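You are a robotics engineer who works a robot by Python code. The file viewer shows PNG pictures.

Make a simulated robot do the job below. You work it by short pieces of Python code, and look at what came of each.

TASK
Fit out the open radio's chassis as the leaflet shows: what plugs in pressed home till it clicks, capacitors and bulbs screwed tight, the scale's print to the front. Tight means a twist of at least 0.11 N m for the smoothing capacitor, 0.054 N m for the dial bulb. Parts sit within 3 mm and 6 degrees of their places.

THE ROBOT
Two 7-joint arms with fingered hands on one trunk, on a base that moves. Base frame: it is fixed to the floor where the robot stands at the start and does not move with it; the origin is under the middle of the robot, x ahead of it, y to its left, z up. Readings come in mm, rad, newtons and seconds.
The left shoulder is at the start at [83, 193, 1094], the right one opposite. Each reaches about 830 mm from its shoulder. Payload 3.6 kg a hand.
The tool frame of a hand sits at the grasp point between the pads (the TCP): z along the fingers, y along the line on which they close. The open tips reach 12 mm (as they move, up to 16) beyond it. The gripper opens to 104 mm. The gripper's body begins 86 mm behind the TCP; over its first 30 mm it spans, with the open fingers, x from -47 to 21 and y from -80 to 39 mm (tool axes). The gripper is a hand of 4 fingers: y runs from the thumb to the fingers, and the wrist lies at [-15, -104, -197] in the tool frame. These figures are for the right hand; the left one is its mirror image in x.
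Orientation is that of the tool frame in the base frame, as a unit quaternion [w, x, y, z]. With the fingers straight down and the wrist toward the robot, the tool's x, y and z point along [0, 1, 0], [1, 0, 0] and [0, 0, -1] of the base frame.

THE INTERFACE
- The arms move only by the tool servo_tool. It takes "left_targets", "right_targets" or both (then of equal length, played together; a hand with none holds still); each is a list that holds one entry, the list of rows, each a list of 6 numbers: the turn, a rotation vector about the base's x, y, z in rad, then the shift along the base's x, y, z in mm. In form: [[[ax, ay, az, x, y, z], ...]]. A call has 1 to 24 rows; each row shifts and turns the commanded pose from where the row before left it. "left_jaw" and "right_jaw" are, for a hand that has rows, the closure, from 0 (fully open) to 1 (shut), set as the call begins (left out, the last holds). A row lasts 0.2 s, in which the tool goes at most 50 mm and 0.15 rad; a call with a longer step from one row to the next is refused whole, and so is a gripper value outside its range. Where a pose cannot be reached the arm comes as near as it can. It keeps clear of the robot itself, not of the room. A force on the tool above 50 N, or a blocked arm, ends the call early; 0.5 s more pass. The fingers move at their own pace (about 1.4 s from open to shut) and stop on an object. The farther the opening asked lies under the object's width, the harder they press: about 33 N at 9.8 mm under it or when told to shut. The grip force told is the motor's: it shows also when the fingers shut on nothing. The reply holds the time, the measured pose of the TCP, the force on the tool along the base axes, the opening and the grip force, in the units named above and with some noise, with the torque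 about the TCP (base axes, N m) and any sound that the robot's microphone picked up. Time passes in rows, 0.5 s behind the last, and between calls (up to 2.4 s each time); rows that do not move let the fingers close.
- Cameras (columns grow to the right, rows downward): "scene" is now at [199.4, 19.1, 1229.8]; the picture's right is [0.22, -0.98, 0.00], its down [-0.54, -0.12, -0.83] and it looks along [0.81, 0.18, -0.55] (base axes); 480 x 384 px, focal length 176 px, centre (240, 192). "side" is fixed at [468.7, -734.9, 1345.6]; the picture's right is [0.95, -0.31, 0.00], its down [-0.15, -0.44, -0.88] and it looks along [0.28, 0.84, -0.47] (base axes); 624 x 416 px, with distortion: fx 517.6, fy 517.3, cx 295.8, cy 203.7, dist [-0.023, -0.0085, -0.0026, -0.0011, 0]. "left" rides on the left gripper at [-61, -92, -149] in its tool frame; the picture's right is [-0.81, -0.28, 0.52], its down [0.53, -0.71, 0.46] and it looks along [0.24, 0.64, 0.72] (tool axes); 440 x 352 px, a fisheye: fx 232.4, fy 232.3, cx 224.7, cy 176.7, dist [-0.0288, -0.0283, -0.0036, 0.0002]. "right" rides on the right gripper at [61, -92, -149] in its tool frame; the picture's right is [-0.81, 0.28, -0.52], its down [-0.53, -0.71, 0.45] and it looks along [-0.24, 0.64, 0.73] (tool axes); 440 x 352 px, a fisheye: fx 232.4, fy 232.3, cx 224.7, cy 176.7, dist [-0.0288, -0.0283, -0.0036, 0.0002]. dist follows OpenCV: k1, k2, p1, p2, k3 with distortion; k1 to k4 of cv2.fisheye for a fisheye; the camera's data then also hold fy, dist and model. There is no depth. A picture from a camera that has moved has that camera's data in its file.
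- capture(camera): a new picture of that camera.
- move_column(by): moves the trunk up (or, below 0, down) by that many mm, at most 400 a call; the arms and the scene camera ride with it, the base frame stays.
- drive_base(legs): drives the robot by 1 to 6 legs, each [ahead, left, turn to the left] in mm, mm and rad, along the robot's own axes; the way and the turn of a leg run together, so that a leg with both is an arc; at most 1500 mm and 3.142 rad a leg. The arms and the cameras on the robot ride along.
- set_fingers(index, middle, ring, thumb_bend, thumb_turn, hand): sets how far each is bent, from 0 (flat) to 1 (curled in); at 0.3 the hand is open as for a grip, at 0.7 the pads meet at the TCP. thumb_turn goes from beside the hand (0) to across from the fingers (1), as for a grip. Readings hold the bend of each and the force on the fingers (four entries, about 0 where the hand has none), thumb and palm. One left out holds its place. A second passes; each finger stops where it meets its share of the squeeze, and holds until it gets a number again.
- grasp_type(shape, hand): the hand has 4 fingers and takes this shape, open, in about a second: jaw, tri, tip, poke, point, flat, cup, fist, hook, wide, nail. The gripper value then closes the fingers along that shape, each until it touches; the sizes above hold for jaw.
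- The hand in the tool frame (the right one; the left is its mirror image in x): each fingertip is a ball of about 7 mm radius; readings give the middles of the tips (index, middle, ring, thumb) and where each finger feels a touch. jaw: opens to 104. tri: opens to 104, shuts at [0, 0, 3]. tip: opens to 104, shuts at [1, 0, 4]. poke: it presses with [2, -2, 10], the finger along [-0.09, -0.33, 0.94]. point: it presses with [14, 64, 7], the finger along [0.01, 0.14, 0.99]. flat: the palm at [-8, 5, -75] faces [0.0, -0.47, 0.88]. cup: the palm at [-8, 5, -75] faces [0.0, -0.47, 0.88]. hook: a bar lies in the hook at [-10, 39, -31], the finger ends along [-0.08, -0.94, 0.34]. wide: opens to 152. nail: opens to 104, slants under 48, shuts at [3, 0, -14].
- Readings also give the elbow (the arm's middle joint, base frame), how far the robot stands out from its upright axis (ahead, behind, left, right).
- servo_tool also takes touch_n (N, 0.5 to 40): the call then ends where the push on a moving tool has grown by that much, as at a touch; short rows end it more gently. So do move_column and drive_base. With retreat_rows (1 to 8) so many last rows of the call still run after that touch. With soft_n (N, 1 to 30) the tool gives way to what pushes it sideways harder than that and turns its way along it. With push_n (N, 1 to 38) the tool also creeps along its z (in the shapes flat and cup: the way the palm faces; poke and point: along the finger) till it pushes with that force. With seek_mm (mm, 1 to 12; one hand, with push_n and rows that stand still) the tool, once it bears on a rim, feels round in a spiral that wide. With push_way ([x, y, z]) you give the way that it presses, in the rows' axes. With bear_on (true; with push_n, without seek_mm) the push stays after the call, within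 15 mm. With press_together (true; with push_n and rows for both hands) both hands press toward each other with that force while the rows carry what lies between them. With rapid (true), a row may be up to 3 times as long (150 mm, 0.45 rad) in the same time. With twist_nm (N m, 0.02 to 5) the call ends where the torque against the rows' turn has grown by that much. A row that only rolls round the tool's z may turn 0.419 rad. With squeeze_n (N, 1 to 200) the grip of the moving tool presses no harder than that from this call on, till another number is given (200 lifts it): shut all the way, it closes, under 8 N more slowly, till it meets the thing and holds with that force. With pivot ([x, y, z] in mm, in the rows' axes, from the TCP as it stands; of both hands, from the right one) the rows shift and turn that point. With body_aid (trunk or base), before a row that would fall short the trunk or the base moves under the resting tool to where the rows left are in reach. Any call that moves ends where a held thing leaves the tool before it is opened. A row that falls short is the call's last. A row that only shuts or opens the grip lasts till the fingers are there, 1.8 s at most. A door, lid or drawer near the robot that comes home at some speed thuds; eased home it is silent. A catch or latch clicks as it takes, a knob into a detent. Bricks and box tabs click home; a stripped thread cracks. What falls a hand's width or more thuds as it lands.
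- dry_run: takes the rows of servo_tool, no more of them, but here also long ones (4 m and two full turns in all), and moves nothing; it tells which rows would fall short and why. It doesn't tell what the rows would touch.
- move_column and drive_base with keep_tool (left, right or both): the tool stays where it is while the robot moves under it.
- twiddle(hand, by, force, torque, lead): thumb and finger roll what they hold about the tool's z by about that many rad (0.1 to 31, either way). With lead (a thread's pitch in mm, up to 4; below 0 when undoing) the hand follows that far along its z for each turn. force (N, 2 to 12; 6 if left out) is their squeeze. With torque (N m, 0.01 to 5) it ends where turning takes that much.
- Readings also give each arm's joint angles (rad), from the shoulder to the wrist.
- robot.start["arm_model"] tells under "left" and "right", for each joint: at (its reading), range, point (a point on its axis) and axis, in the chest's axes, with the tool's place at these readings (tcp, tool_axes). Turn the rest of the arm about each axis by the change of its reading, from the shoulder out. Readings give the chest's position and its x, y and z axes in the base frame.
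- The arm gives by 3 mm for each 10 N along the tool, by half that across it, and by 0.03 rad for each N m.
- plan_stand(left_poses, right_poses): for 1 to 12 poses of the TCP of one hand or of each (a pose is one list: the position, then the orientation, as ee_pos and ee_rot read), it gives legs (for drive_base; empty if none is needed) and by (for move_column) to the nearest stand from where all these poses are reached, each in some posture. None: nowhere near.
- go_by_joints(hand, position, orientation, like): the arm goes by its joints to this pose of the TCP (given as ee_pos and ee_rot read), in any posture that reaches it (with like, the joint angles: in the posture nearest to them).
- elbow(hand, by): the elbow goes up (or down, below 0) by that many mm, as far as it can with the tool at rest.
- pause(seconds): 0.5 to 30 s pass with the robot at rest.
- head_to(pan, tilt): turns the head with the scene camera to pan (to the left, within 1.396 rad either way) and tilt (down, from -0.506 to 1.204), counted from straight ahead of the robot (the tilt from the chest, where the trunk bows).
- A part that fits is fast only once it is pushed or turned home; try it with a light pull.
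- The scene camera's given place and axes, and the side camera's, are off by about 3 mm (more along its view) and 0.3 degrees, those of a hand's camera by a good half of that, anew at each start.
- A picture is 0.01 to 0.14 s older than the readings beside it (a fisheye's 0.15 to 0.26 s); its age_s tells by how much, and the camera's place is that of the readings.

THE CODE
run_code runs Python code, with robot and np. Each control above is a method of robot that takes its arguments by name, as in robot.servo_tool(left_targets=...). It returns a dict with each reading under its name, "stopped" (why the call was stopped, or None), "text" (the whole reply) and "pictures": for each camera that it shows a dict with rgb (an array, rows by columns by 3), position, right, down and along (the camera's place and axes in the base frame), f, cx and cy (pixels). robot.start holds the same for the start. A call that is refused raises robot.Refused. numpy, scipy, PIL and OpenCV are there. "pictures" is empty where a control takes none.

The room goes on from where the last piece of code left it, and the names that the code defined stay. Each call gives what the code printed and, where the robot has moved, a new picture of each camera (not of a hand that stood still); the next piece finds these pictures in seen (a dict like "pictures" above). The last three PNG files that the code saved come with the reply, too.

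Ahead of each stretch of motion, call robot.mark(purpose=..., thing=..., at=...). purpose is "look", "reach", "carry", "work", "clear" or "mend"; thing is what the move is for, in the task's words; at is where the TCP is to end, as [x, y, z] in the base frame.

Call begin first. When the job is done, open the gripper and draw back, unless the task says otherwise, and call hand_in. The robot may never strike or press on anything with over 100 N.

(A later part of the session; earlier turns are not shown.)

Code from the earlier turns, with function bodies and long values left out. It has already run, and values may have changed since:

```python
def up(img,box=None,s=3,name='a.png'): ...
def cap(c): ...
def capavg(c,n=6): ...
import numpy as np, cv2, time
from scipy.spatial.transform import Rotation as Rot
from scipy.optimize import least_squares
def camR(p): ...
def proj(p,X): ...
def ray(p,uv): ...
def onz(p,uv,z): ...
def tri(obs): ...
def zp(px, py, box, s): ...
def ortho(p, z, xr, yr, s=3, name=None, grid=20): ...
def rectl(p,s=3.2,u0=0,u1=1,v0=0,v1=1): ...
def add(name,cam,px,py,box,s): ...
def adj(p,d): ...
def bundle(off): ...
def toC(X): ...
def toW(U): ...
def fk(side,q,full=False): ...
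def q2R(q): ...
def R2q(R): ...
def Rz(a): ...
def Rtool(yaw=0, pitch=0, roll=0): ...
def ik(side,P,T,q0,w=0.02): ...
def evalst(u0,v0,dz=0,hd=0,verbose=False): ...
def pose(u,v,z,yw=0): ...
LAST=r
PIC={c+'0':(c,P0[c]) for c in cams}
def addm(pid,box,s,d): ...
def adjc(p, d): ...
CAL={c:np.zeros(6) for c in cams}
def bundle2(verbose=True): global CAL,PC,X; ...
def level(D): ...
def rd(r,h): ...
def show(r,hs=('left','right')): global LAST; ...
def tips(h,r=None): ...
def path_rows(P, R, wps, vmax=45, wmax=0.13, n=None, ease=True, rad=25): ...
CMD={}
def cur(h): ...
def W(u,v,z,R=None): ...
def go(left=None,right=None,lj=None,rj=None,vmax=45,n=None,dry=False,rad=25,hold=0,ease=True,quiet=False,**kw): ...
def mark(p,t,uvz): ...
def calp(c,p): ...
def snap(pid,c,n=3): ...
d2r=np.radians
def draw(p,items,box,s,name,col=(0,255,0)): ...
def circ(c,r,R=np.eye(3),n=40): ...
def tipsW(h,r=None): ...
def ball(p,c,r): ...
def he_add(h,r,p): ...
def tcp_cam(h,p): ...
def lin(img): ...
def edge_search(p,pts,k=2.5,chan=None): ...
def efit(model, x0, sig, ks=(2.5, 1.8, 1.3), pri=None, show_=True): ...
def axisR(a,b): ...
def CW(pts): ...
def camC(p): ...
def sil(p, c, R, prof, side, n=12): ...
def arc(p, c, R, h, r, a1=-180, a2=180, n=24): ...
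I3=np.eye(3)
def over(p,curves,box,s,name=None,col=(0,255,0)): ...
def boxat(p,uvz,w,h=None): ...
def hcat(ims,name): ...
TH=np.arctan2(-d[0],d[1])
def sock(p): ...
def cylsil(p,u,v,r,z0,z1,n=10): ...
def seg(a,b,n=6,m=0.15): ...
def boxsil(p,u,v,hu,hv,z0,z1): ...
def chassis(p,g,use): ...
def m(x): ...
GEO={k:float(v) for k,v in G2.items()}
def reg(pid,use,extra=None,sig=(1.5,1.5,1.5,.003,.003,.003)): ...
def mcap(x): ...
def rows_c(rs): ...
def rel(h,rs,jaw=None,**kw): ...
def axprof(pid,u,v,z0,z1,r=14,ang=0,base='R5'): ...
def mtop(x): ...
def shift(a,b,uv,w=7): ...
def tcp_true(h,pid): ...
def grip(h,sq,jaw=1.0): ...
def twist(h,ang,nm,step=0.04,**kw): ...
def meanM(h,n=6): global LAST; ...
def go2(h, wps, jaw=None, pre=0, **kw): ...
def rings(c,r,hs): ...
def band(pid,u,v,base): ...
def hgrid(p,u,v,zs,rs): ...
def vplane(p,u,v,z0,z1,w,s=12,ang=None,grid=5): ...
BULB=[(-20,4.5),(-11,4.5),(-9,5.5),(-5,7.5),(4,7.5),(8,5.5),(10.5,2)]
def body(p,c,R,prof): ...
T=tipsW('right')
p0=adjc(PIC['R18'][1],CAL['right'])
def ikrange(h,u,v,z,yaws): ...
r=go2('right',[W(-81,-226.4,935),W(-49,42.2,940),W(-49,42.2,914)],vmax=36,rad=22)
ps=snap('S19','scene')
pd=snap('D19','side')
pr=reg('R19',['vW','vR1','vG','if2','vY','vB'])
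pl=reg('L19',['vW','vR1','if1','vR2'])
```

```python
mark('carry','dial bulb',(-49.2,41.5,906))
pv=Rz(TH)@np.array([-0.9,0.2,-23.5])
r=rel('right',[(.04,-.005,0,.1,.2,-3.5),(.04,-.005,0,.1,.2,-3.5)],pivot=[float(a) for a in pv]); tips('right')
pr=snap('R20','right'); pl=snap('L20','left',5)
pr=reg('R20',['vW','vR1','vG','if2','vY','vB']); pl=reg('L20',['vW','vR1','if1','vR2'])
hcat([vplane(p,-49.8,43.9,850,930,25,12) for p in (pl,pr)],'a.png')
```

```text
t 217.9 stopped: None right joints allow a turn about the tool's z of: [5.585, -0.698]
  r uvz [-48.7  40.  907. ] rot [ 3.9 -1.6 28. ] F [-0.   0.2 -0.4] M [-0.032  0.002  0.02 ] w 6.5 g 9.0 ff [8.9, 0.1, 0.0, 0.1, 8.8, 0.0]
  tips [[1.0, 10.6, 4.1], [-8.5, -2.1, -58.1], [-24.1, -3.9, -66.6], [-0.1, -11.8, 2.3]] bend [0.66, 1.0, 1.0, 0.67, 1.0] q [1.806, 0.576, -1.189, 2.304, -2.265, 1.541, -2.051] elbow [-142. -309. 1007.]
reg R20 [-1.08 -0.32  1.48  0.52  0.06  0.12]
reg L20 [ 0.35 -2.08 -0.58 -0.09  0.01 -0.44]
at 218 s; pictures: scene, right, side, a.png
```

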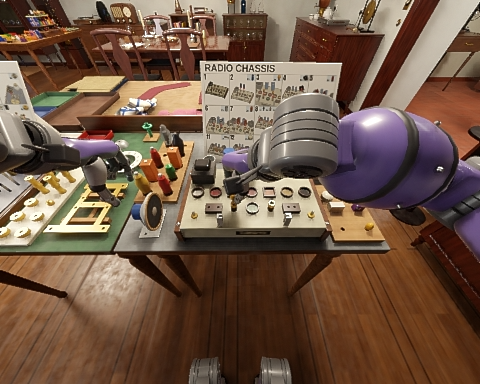

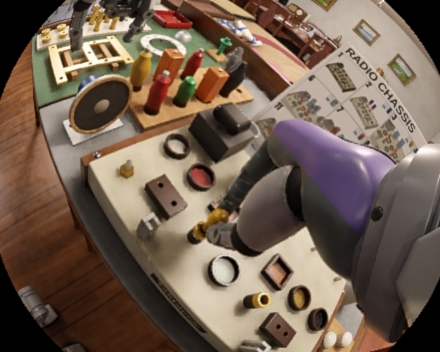

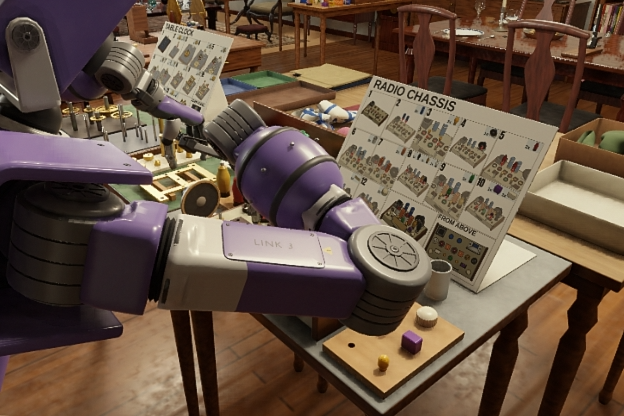

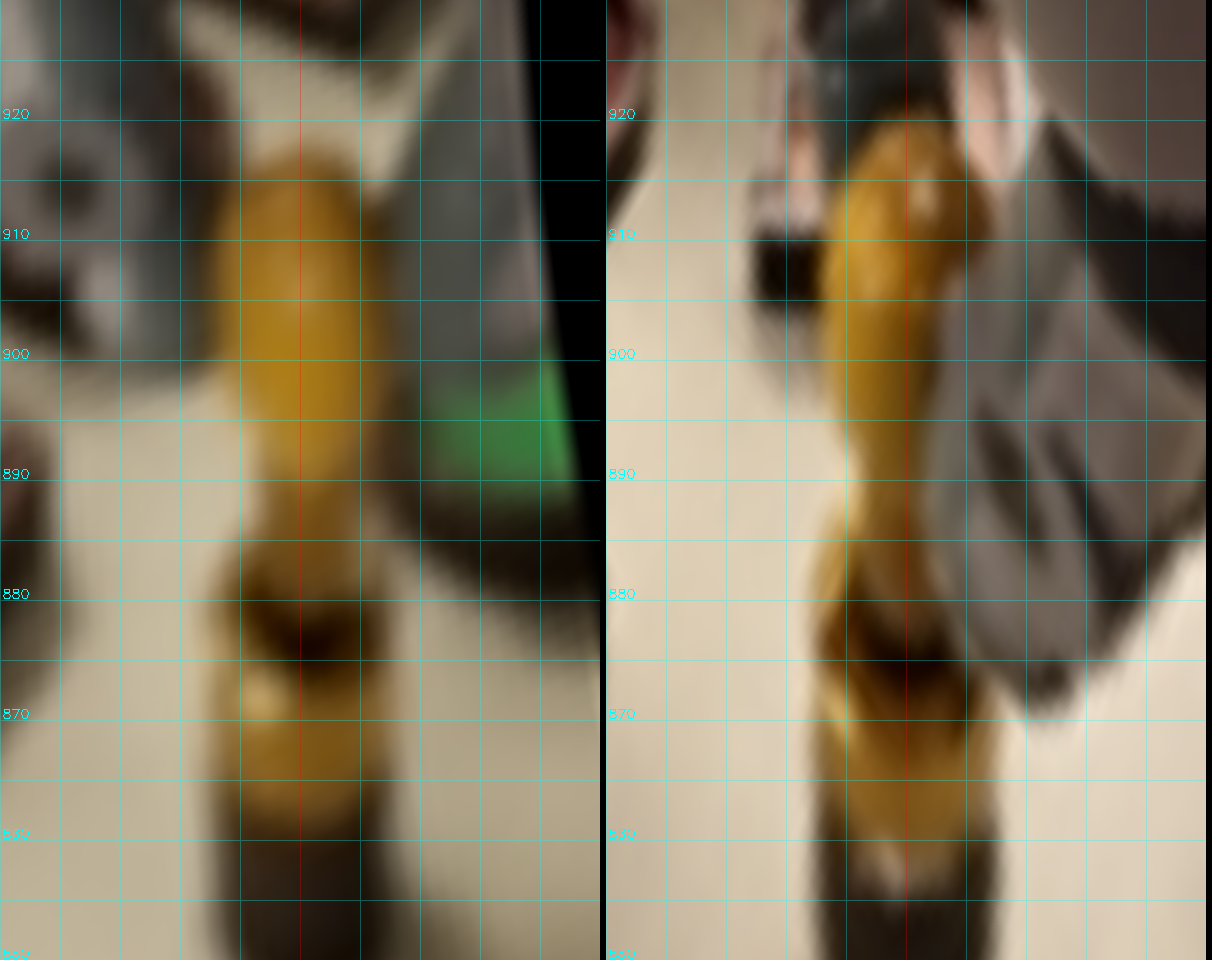

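```python
mark('carry','dial bulb',(-48.5,40.4,900))
r=rel('right',[(.3,.4,-1.2)]+[(0,0,-1.2)]*10,touch_n=2.0); tips('right'); print(r['right_touch'])
pr=snap('R21','right'); pl=snap('L21','left',5)
pr=reg('R21',['vW','vR1','vG','if2','vY','vB']); pl=reg('L21',['vW','vR1','if1','vR2'])
hcat([vplane(p,-49.8,43.9,850,930,25,12) for p in (pl,pr)],'a.png')
```

```text
t 219.7 stopped: stopped in row 6 (right hand): the force on the tool changed by as much as was asked; the commanded pose now lies on the row's line, as far along as the tool got right joints allow a turn about the tool's z of: [5.411, -0.698] | stopped in row 6 (right hand): the force on the tool changed by as much as was asked; the commanded pose now lies on the row's line, as far along as the tool got
  r uvz [-47.9  41.2 901.5] rot [ 4.  -1.5 28. ] F [-0.1 -0.4 -1.2] M [-0.015  0.017  0.02 ] w 7.0 g 9.7 ff [8.5, 0.1, 0.0, 0.0, 9.5, 0.0]
  tips [[1.0, 10.6, 4.1], [-8.5, -2.1, -58.1], [-24.1, -3.9, -66.6], [-0.1, -13.6, 3.1]] bend [0.66, 1.0, 1.0, 0.67, 1.0] q [1.796, 0.576, -1.199, 2.302, -2.281, 1.534, -2.051] elbow [-141. -310. 1004.]
[[1.8, 6.7, 3.6], None, None, [2.5, -7.9, 2.8]]
reg R21 [-0.49  0.69  1.84  0.12  0.08 -0.11]
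reg L21 [ 0.6  -0.98 -0.52 -0.07 -0.01 -0.06]
at 220 s; pictures: scene, right, side, a.png
```

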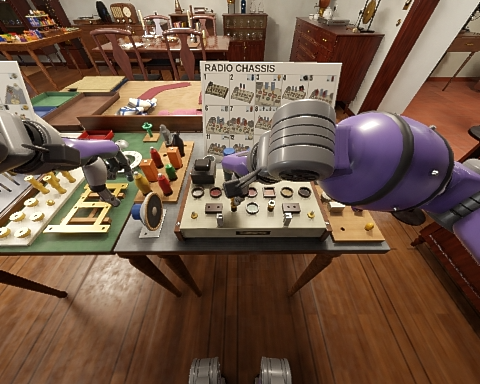

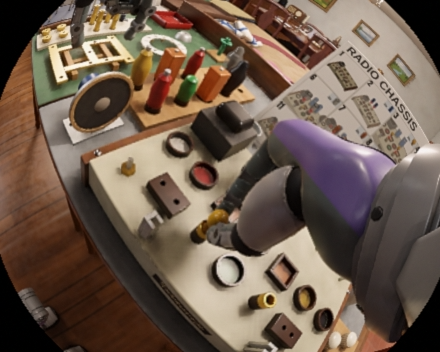

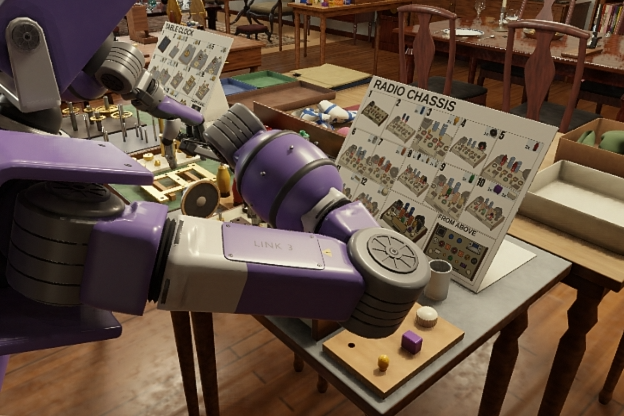

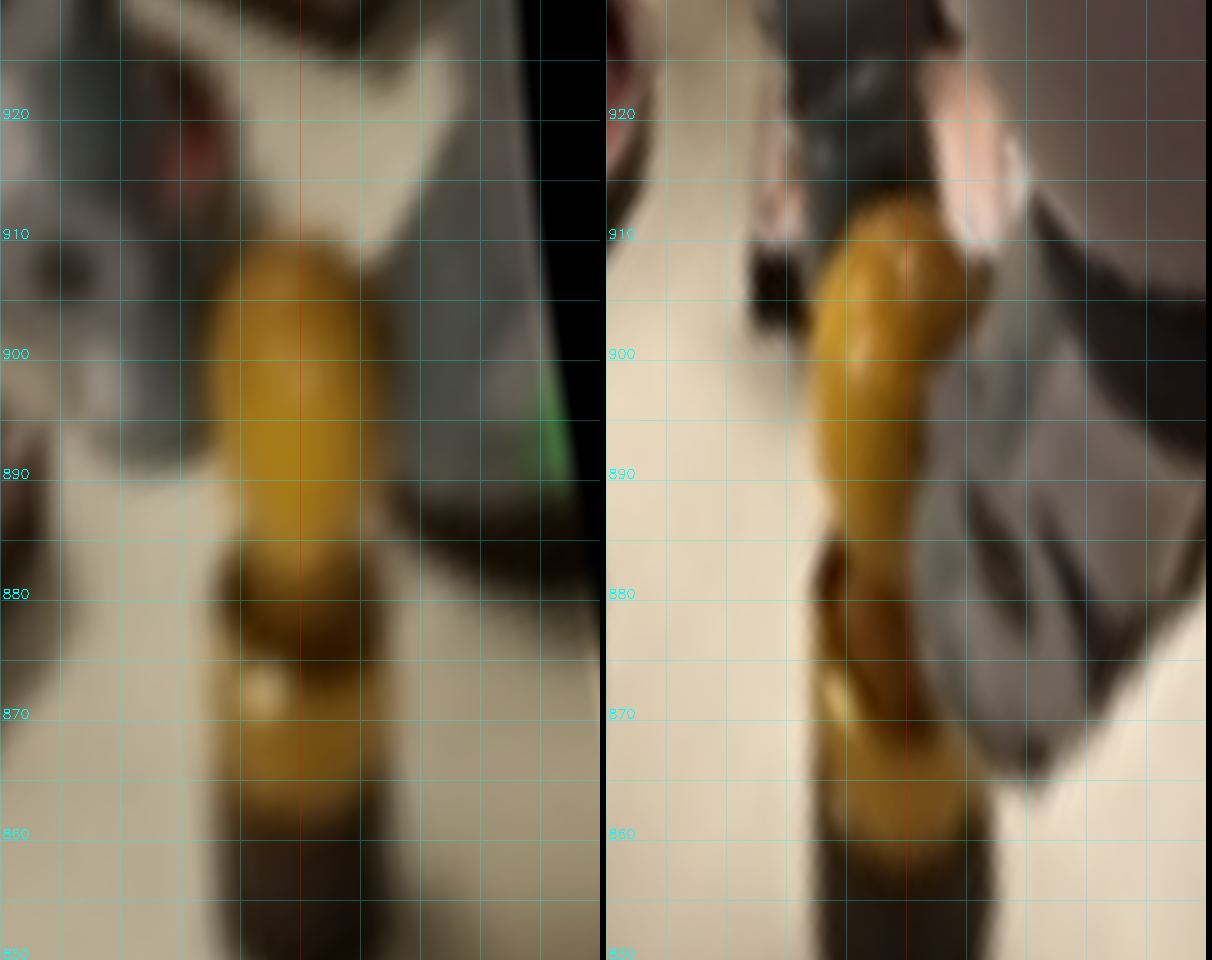

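```python
mark('work','dial bulb',(-49,42.5,897))
P,R=rd(LAST,'right'); pv=R@np.array([1.8,-0.5,3.3])
r=rel('right',[(0,0,-0.1,0,0,0)]+[(0,0,-0.15,0,0,0)]*2+[(0,0,-0.09,0,0,0)]+[(0,0,0)]*2,push_n=2.5,pivot=[float(a) for a in pv])
tips('right'); print(r['right_touch'])
pr=snap('R22','right'); pl=snap('L22','left',5)
pr=reg('R22',['vW','vR1','vG','vY','vB']); pl=reg('L22',['vW','vR1','if1','vR2']); print(tcp_true('right','R22'))
hcat([vplane(p,-49.8,43.9,850,930,25,12) for p in (pl,pr)],'a.png')
```

```text
t 221.0 stopped: None right joints allow a turn about the tool's z of: [4.887, -1.222]
  r uvz [-50.3  40.6 900.1] rot [ 3.9 -2.6 -0.2] F [-1.3 -2.9  2. ] M [0.004 0.009 0.04 ] w 7.5 g 8.4 ff [8.7, 0.0, 0.0, 0.0, 10.2, 0.0]
   meanF [-1.43 -3.36  2.52]
  tips [[1.0, 10.6, 4.1], [-8.5, -2.1, -58.1], [-24.1, -3.9, -66.6], [-0.1, -13.6, 3.1]] bend [0.66, 1.0, 1.0, 0.66, 1.0] q [1.81, 0.394, -1.255, 2.295, -2.435, 1.941, -1.559] elbow [-125. -259.  999.]
[[0.9, 5.7, 4.6], None, None, [0.8, -8.3, 3.5]]
reg R22 [-0.91  1.02  1.95 -0.01  0.02 -0.06]
reg L22 [ 1.13 -1.23  0.16 -0.04  0.03 -0.11]
(array([-49.552,  41.906, 899.223]), array([ 3.957, -2.582, -0.191]))
at 221 s; pictures: scene, right, side, a.png
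```

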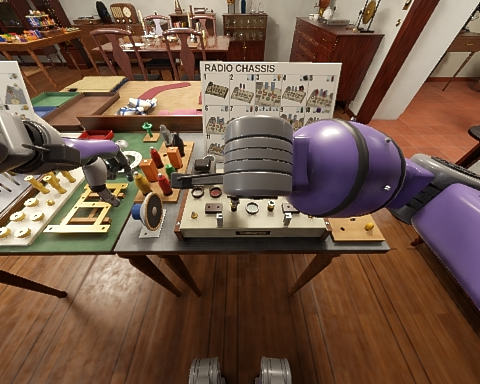

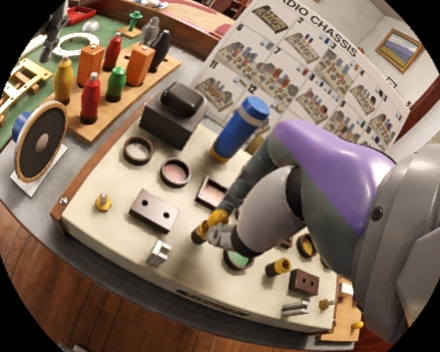

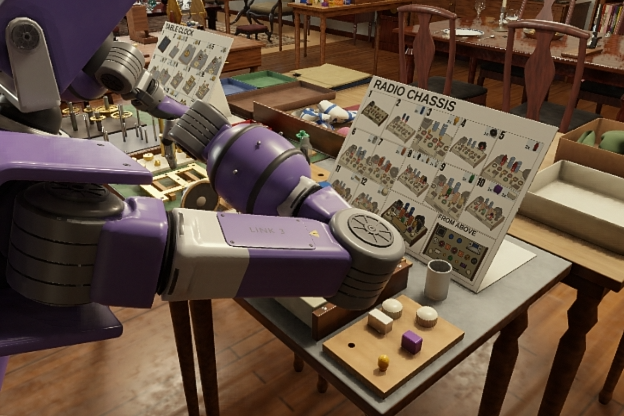

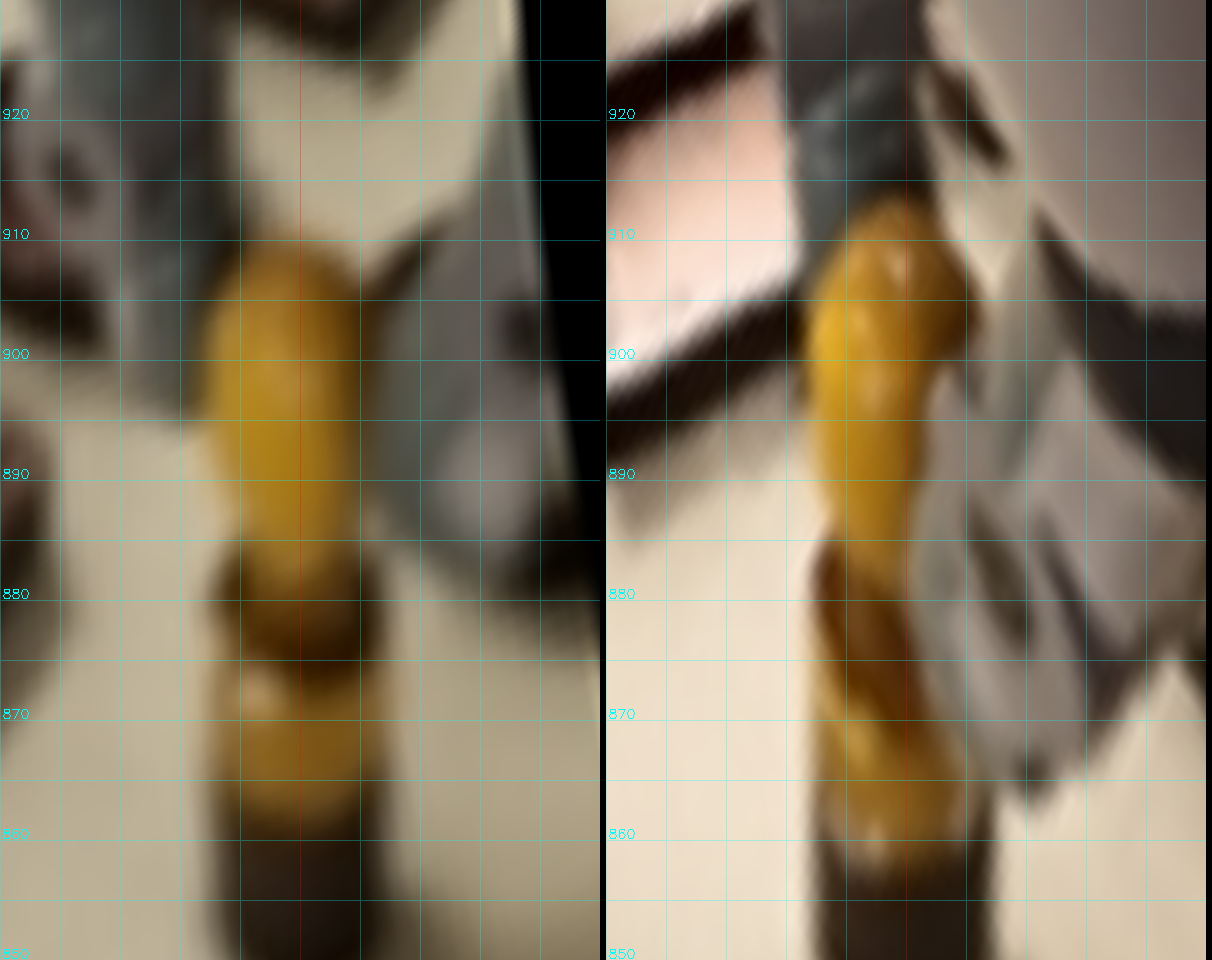

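```python
def relto(h,d,Rn,n=3,pre=0,**kw):
    P,R=rd(LAST,h); rv=Rz(-TH)@Rot.from_matrix(Rn@R.T).as_rotvec(); d=np.array(d,float)
    return rel(h,[(0,0,0)]*pre+[tuple(rv/n)+tuple(d/n)]*n,**kw)
r=relto('right',(0.4,1.2,0.5),Rtool(d2r(20)),n=3,pre=1,jaw=0.75); tips('right')
pr=snap('R23','right'); pl=snap('L23','left',5)
pr=reg('R23',['vW','vR1','vG','vY','vB']); pl=reg('L23',['vW','vR1','if1','vR2']); print(tcp_true('right','R23'))
hcat([vplane(p,-49.8,43.9,850,930,25,12) for p in (pl,pr)],'a.png')
```

```text
t 223.9 stopped: None right joints allow a turn about the tool's z of: [5.411, -0.873]
  r uvz [-47.7  42.8 901.3] rot [-0.3 -0.  20.3] F [0.8 0.3 0.6] M [0.007 0.019 0.   ] w 24.5 g 0.1 ff [0.1, 0.1, 0.0, 0.0, 0.0, 0.1]
  tips [[0.0, 19.3, 3.8], [-9.0, -3.8, -47.4], [-25.3, -6.9, -56.7], [0.2, -21.0, 3.1]] bend [0.59, 0.93, 0.95, 0.6, 1.0] q [1.943, 0.503, -1.337, 2.269, -2.26, 1.635, -1.855] elbow [-126. -291. 1036.]
reg R23 [ 0.91  2.85  3.67  0.05 -0.03 -0.57]
reg L23 [ 0.77 -1.02 -0.41 -0.04 -0.   -0.08]
(array([-47.367,  41.073, 898.101]), array([ 0.201, -0.116, 19.773]))
at 224 s; pictures: scene, right, side, a.png
```

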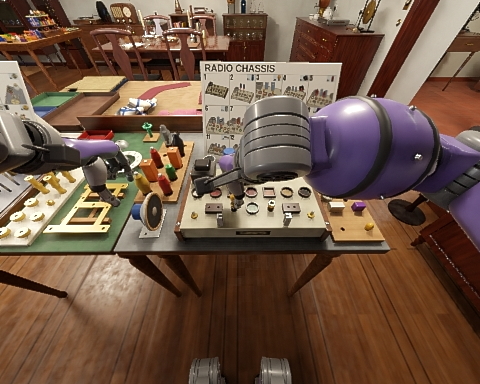

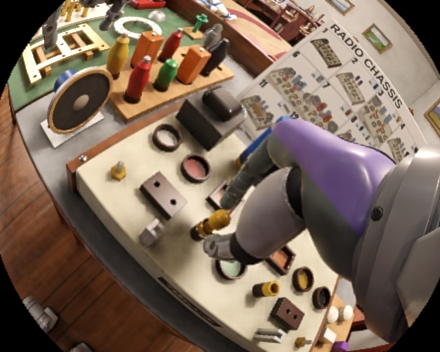

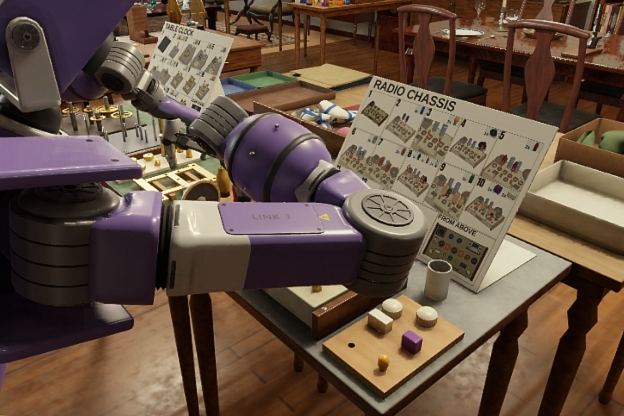

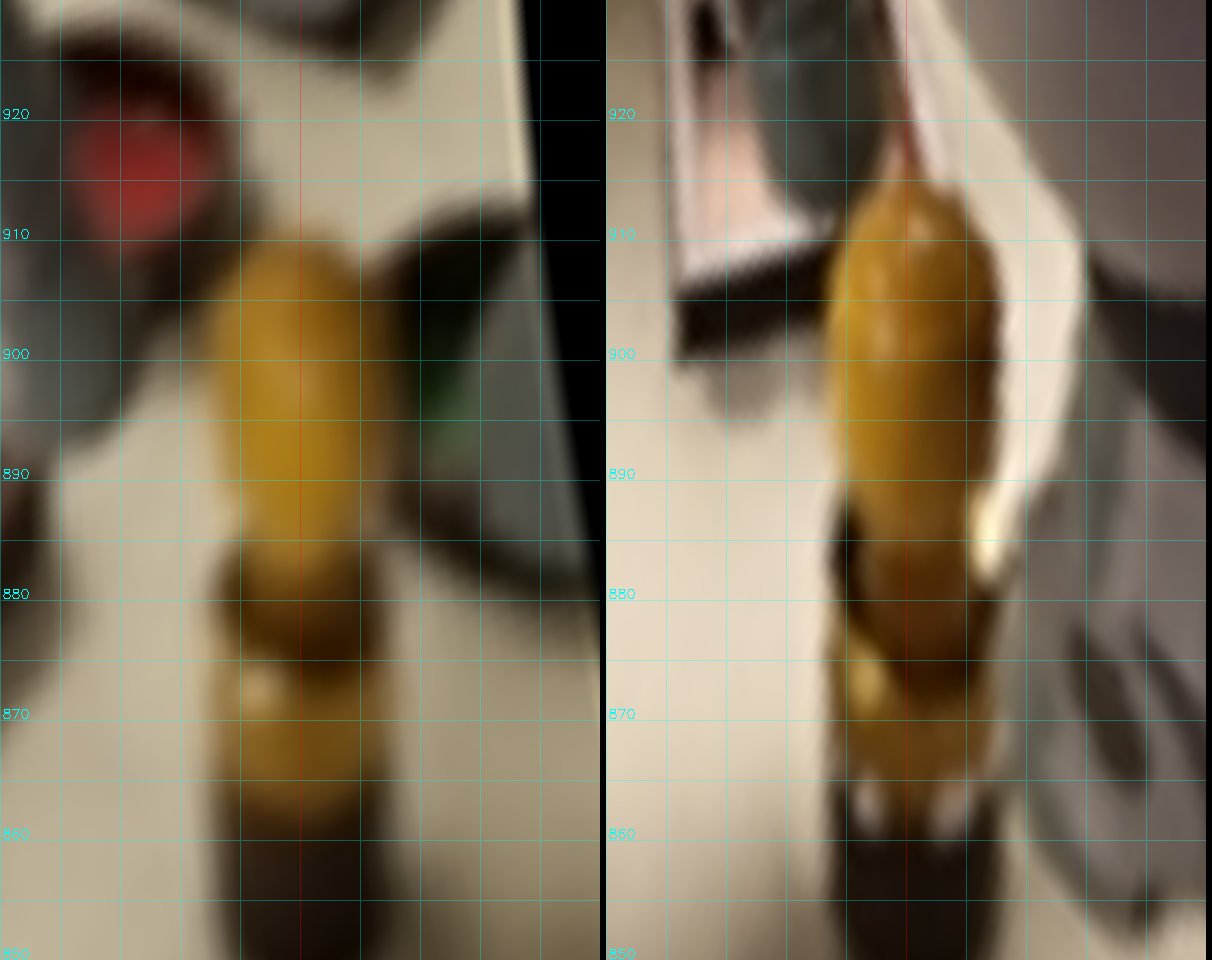

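```python
def holder(p,v): 
    c=np.array([-49.8,v,0]); return [(p,sil(p,c,I3,[(857,7.6),(868,7.6)],s,6)) for s in(-1,1)]+[(p,arc(p,c,I3,855,7.6,-70,70,8))]
pr=reg('R23',['vW','vR1','vY','vB'],extra=lambda q:holder(q,43.9)+holder(q,-43.9)); print(tcp_true('right','R23'))
over(pr,chassis(pr,GEO,['vW','vR1','vY','vB'])+holder(pr,43.9)+holder(pr,-43.9),(100,110,350,330),5,'a.png');
```

```text
reg R23 [-0.39  1.84  3.56  0.3  -0.2  -0.82]
(array([-47.932,  41.833, 897.91 ]), array([ 0.159, -0.069, 19.382]))
at 224 s; pictures: a.png
```

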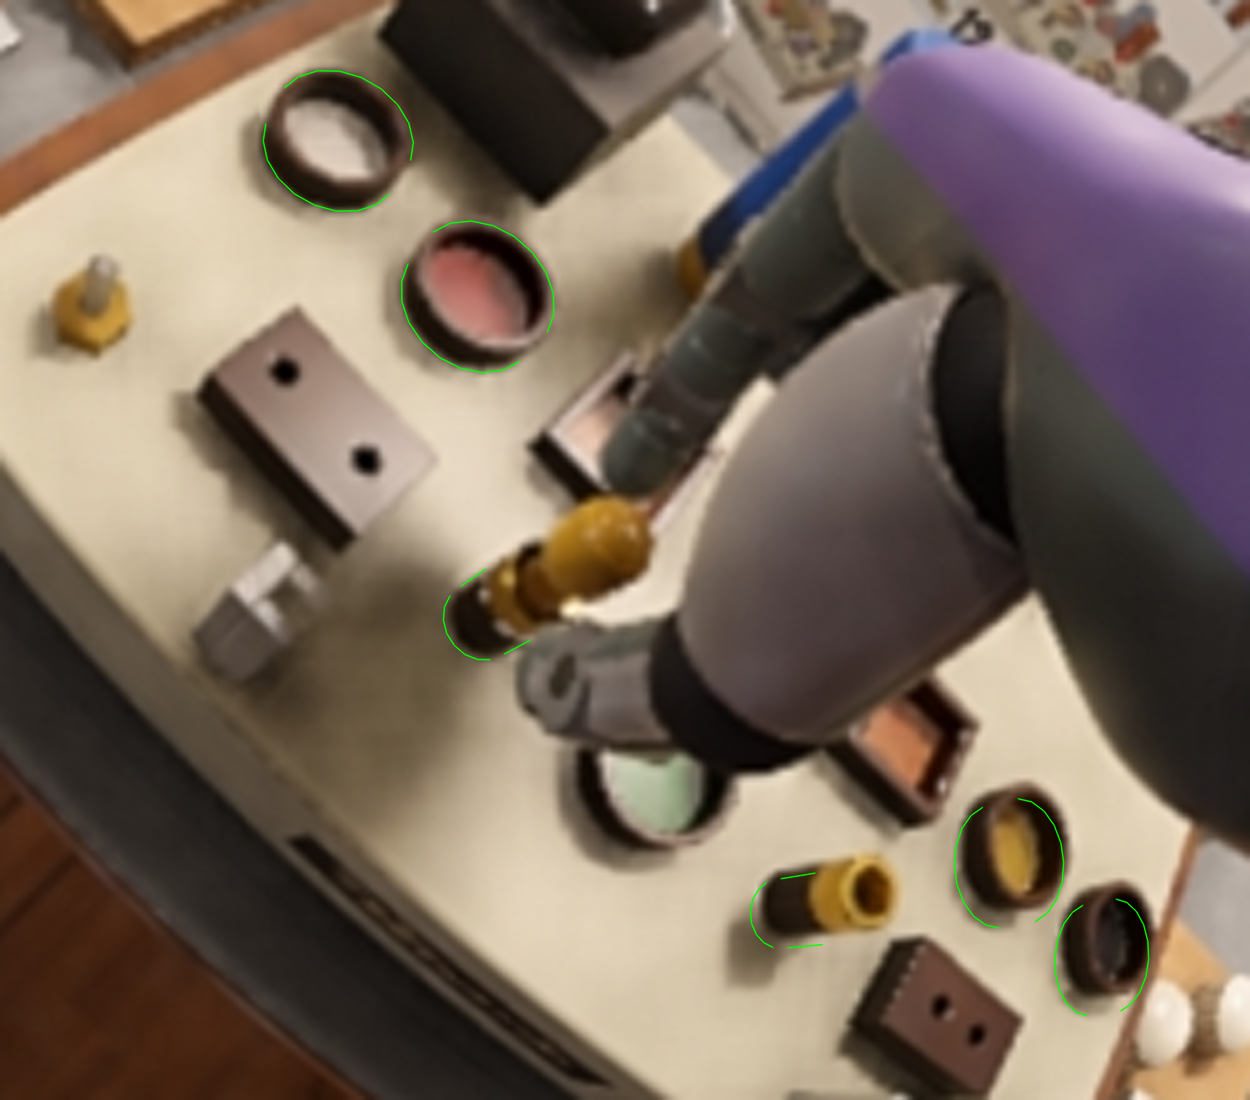

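```python
HOLES=dict(h1=(-52,102.8,867.2),h2=(-52,80.8,867.2),h3=(-51.7,-85.4,867.2),h4=(-51.6,-99.4,867.2))
def blob(p,uv,k=5,rad=2.0):
    g=cv2.GaussianBlur(p['rgb'].astype(np.float32).sum(2),(0,0),rad*0.6); g2=cv2.GaussianBlur(g,(0,0),rad*0.9)
    d=(g2-g)/(g2+60); x,y=int(round(uv[0])),int(round(uv[1])); H,Wd=d.shape
    if x<k+2 or y<k+2 or x>=Wd-k-2 or y>=H-k-2: return None
    # roundness: smaller Hessian eigenvalue
    gx=cv2.Sobel(g,cv2.CV_32F,2,0); gy=cv2.Sobel(g,cv2.CV_32F,0,2); gxy=cv2.Sobel(g,cv2.CV_32F,1,1)
    e=((gx+gy)/2-np.sqrt(((gx-gy)/2)**2+gxy**2))/(g2+60)
    w=e[y-k:y+k+1,x-k:x+k+1]; j,i=np.unravel_index(w.argmax(),w.shape); x+=i-k; y+=j-k
    R_=int(np.ceil(rad+1)); w=np.clip(d[y-R_:y+R_+1,x-R_:x+R_+1]-0.3*d[y,x],0,None); yy,xx=np.mgrid[-R_:R_+1,-R_:R_+1]; w=w*(np.hypot(xx,yy)<=R_)
    return np.array([x+(w*xx).sum()/w.sum(),y+(w*yy).sum()/w.sum()])
def reg(pid,use,extra=None,holes=(),sig=(2,2,2,.006,.006,.006),pts=None,ks=(2.2,1.6,1.2)):
    p=adjc(PIC[pid][1],CAL[PIC[pid][0]]); edge_search(p,CW([[0,0,860],[1,1,860]])); sig=np.array(sig)
    HP=[]
    for h in holes:
        Xh=toW(HOLES[h]); rad=2.3*p['f']/np.linalg.norm(Xh-p['position']); b=blob(p,proj(p,Xh)[0],5,rad)
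        if b is not None: HP.append((Xh,b))
    HP+=pts or []
    hp=lambda x:np.concatenate([(proj(adjc(p,x),a)[0]-b)/0.15 for a,b in HP]) if HP else np.zeros(0)
    x1=least_squares(lambda y:np.r_[hp(y*sig),y*2],np.zeros(6),loss='soft_l1').x*sig if HP else np.zeros(6)
    def m(x):
        q=adjc(p,x); return chassis(q,GEO,use)+(extra(q) if extra else [])
    x=efit(m,x1,sig,show_=False,pri=hp,ks=ks); PC[pid]=adjc(p,x)
    print('reg',pid,(x*[1,1,1,57,57,57]).round(2),'holes',(hp(x)*.15).round(1)); return PC[pid]
H4=['h1','h2','h3','h4']
pr=reg('R23',['vW','vR1','vY','vB'],extra=lambda q:holder(q,43.9)+holder(q,-43.9),holes=H4); print(tcp_true('right','R23'))
over(pr,chassis(pr,GEO,['vW','vR1','vY','vB'])+holder(pr,43.9)+holder(pr,-43.9),(100,110,350,330),5,'a.png');
```

```text
reg R23 [-1.91  0.06  2.37  0.92 -0.59 -1.74] holes [-0.4  0.  -0.3  0.2  0.3  0.3  0.   0.1]
(array([-49.579,  42.301, 898.515]), array([ 0.289,  0.025, 18.215]))
at 224 s; pictures: a.png
```

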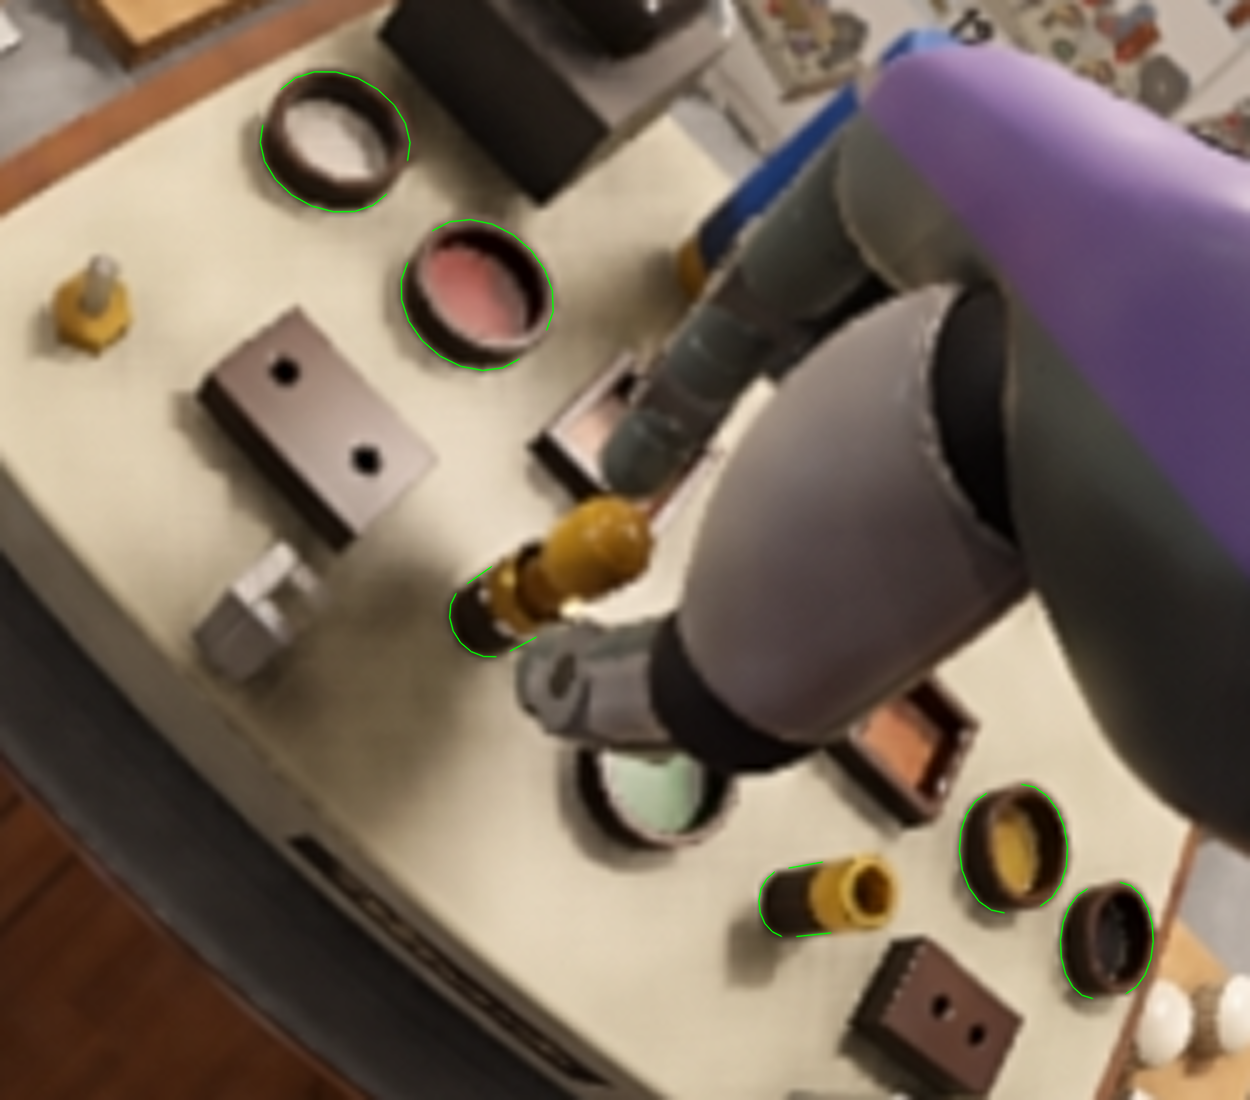

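```python
print(PIC['R23'][1]['age_s'])
pr=snap('R24','right'); print(PIC['R24'][1]['age_s'],PIC['R24'][1]['position'],PIC['R23'][1]['position'])
pr=reg('R24',['vW','vR1','vY','vB'],extra=lambda q:holder(q,43.9)+holder(q,-43.9),holes=H4); print(tcp_true('right','R24'))
print(robot.capture(camera='right'))
```

```text
0.214
0.214 [ 544.3   24.9 1051. ] [ 544.3   24.9 1051. ]
reg R24 [-1.95 -0.03  2.42  0.95 -0.59 -1.73] holes [-0.4  0.  -0.3  0.2  0.3  0.3  0.   0.2]
(array([-49.552,  42.331, 898.485]), array([ 0.272,  0.041, 18.211]))
{'stopped': None, 'text': 'taken', 'taken': '', 'pictures': {'right': {'position': array([ 544.3,   24.9, 1051. ]), 'right': array([ 0.745, -0.419,  0.52 ]), 'down': array([-0.175, -0.874, -0.453]), 'along': array([ 0.644,  0.246, -0.724]), 'f': 232.4, 'cx': 224.7, 'cy': 176.7, 'fy': 232.3, 'dist': array([-0.029, -0.028, -0.004,  0.   ]), 'model': 'fisheye', 'age_s': 0.214, 'rgb': array([[[0, 0, 0],
        [0, 0, 0],
        [1, 0, 0],
        ...,
        [0, 0, 0],
        [0, 0, 0],
        [0, 0, 0]],

       [[0, 0, 0],
        [0, 0, 0],
        [0, 0, 0],
        ...,
        [0, 0, 0],
        [0, 0, 0],
        [1, 1, 1]],

       [[0, 1, 1],
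        [0, 0, 0],
        [0, 0, 0],
        ...,
        [0, 0, 0],
        [0, 0, 0],
        [0, 0, 0]],

       ...,

       [[0, 0, 1],
        [0, 0, 0],
        [1, 0, 0],
        ...,
        [1, 2, 2],
        [0, 0, 0],
        [1, 0, 1]],

       [[0, 0, 1],
        [0, 0, 1],
        [0, 0, 0],
        ...,
        [0, 1, 1],
        [0, 1, 1],
        [1, 1, 1]],

       [[0, 0, 0],
        [0, 0, 1],
        [0, 0, 0],
        ...,
        [1, 1, 1],
        [0, 0, 0],
        [1, 3, 2]]], shape=(352, 440, 3), dtype=uint8)}}}
at 224 s; pictures: none, as the robot has not moved
```

```python
r=robot.twiddle(hand='right',by=20,force=10,torque=0.04,lead=2.0); CMD.pop('right',None); show(r,['right']); tips('right')
pr=snap('R25','right'); pl=snap('L25','left',5)
pr=reg('R25',['vW','vR1','vY','vB'],extra=lambda q:holder(q,43.9)+holder(q,-43.9),holes=H4); print(tcp_true('right','R25'))
pl=reg('L25',['vW','vR1','if1','vR2'],holes=['h1','h2'])
hcat([vplane(p,-49.8,43.9,850,930,25,12) for p in (pl,pr)],'a.png')
```

```text
t 256.4 stopped: the twist at the wrist rose to the torque asked for fingers rolled: 12.549 | strokes: 15 | stopped: the twist at the wrist rose to the torque asked for
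  r uvz [-48.2  42.  897.8] rot [-0.3 -0.  20.1] F [-0.3  0.6 -1. ] M [0.043 0.026 0.01 ] w 18.4 g 0.1 ff [0.0, 0.1, 0.0, 0.0, 0.0, 0.0]
  tips [[-0.5, 15.2, 4.7], [-8.4, -2.6, -50.7], [-25.1, -6.2, -59.9], [-0.3, -17.7, 2.5]] bend [0.63, 0.95, 0.98, 0.61, 1.0] q [1.934, 0.508, -1.344, 2.271, -2.271, 1.63, -1.852] elbow [-126. -291. 1037.]
reg R25 [-0.75  1.59  3.03  0.05  0.09 -0.24] holes [-0.4  0.2 -0.3  0.2  0.2  0.2  0.3  0.3]
(array([-49.11 ,  42.551, 895.243]), array([ 0.055,  0.133, 20.065]))
reg L25 [ 1.23 -0.71 -1.28 -0.15  0.17 -0.08] holes [0.4 0.  0.  0.1]
at 256 s; pictures: scene, right, side, a.png
```

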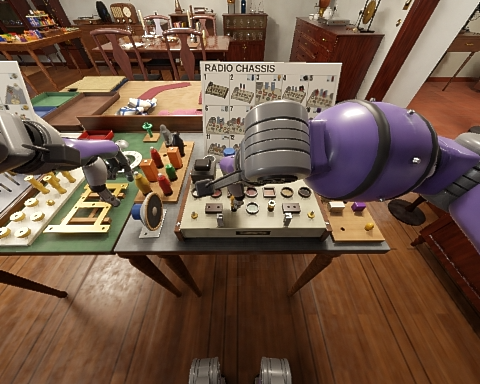

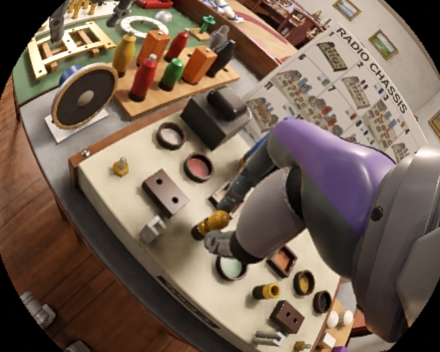

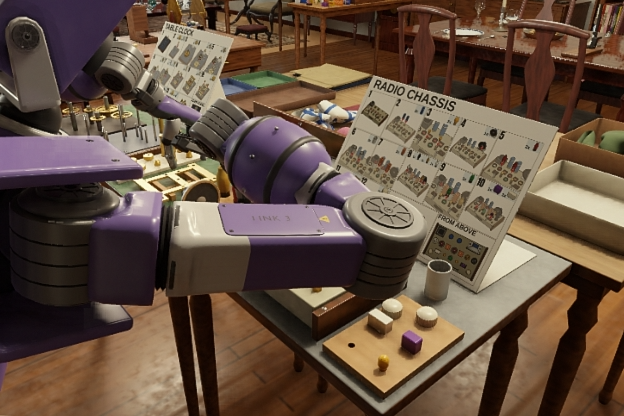

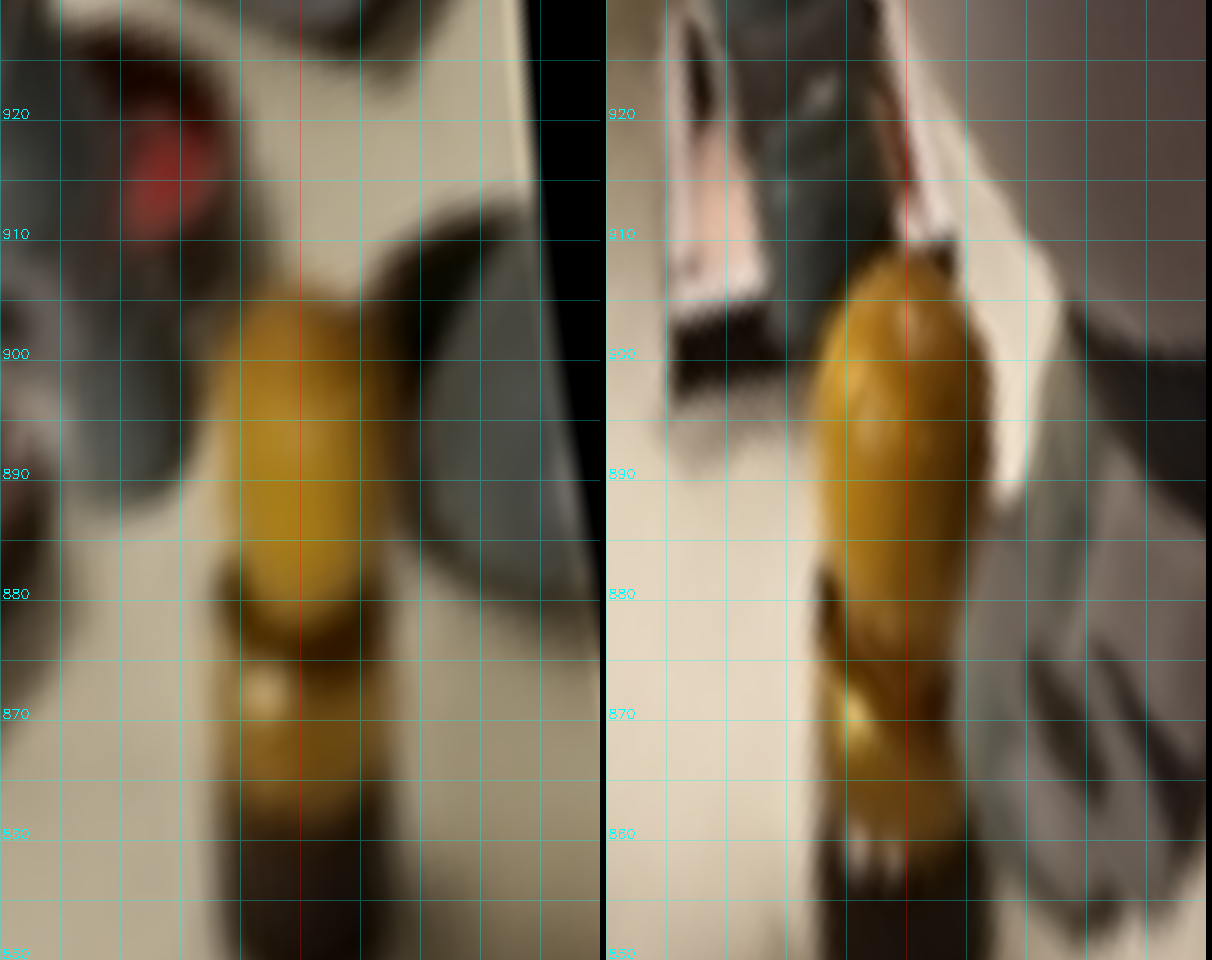

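```python
r=rel('right',[(-.1,1.0,-0.5),(0,0,0),(0,0,0),(0,0,0)],jaw=1.0,squeeze_n=12); tips('right'); print(r['right_touch'])
r=twist('right',0.45,0.07,step=0.03)
meanM('right',3);
```

```text
t 257.7 stopped: None right joints allow a turn about the tool's z of: [5.411, -0.873]
  r uvz [-48.3  43.1 896.6] rot [-0.3 -0.  20.1] F [ 0.9 -0.7  0.1] M [ 0.002 -0.022  0.02 ] w 9.5 g 12.2 ff [12.1, 0.1, 0.0, 0.0, 11.5, 0.0]
   meanF [ 0.38 -0.4   0.29]
  tips [[0.8, 10.0, 4.7], [-8.2, -4.2, -52.3], [-24.4, -7.1, -61.0], [0.1, -14.4, 2.6]] bend [0.67, 0.97, 0.99, 0.65, 1.0] q [1.934, 0.504, -1.346, 2.271, -2.274, 1.63, -1.852] elbow [-125. -289. 1035.]
[[0.4, 4.9, 3.8], None, None, [0.2, -7.4, 3.5]]
t 262.5 stopped: stopped in row 14 (right hand): the torque grew by the amount asked; the commanded pose is now the measured one right joints allow a turn about the tool's z of: [5.061, -1.222] | stopped in row 14 (right hand): the torque grew by the amount asked; the commanded pose is now the measured one
  r uvz [-48.8  39.  897.7] rot [-0.5 -0.1 -2.4] F [ 0.3 -2.9  0. ] M [ 0.028 -0.011  0.07 ] w 8.1 g 12.1 ff [10.7, 0.0, 0.0, 0.0, 13.1, 0.0]
  tips [[2.8, 10.0, 3.7], [-7.3, -2.5, -59.7], [-24.9, -3.7, -65.4], [-1.1, -13.9, 2.4]] bend [0.67, 1.0, 1.0, 0.65, 1.0] q [2.147, 0.384, -1.56, 2.225, -2.19, 1.77, -1.332] elbow [-106. -253. 1090.]
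  touch [[2.2, 4.6, 4.2], None, None, [1.3, -8.8, 3.2]]
Mz [0.04 0.11 0.06] mean [-0.02  -0.024  0.07 ] F [-0.13 -3.36  0.61] P [-48.77  38.83 897.7 ] [0.01 0.15 0.  ]
at 264 s; pictures: scene, right, side
```

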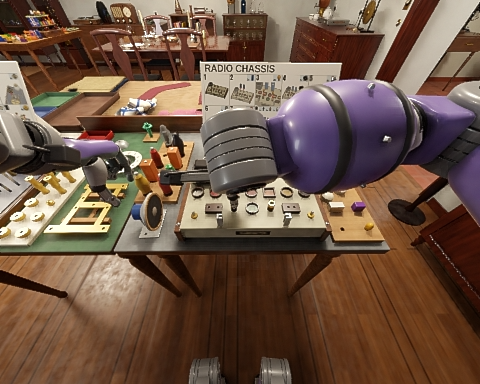

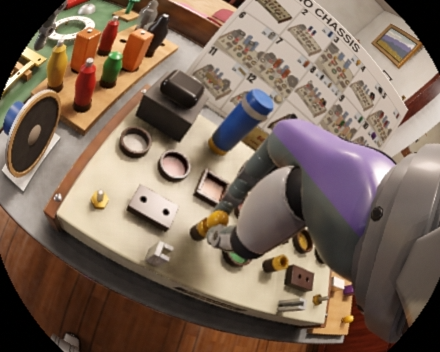

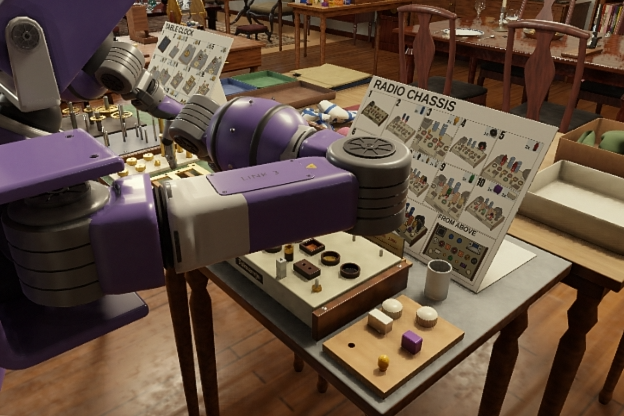

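```python
meanM('right',10); tips('right'); print(LAST['right_touch'])
pr=snap('R26','right')
pr=reg('R26',['vW','vR1','vY'],extra=lambda q:holder(q,43.9)+holder(q,-43.9),holes=['h1','h2']); print(tcp_true('right','R26'))
hcat([vplane(pr,-49.8,43.9,850,930,25,12),over(pr,[],boxat(pr,(-50,44,895),70),12)],'a.png')
```

```text
Mz [0.11 0.08 0.11 0.11 0.11 0.08 0.13 0.1  0.09 0.08] mean [-0.01  -0.022  0.1  ] F [-0.04 -3.9   0.71] P [-48.82  38.63 897.7 ] [0. 0. 0.]
  tips [[2.8, 10.0, 3.7], [-7.3, -2.5, -59.7], [-24.9, -3.7, -65.4], [0.2, -14.3, 2.5]] bend [0.67, 1.0, 1.0, 0.65, 1.0] q [2.147, 0.384, -1.56, 2.225, -2.19, 1.77, -1.333] elbow [-105. -252. 1092.]
[[1.8, 4.7, 4.3], None, None, [1.8, -9.2, 3.4]]
reg R26 [-1.17  3.26  1.58 -0.77 -0.22 -0.34] holes [-0.2  0.2 -0.2  0.1]
(array([-49.245,  41.274, 894.705]), array([-0.225, -0.903, -2.329]))
at 269 s; pictures: scene, side, a.png
```

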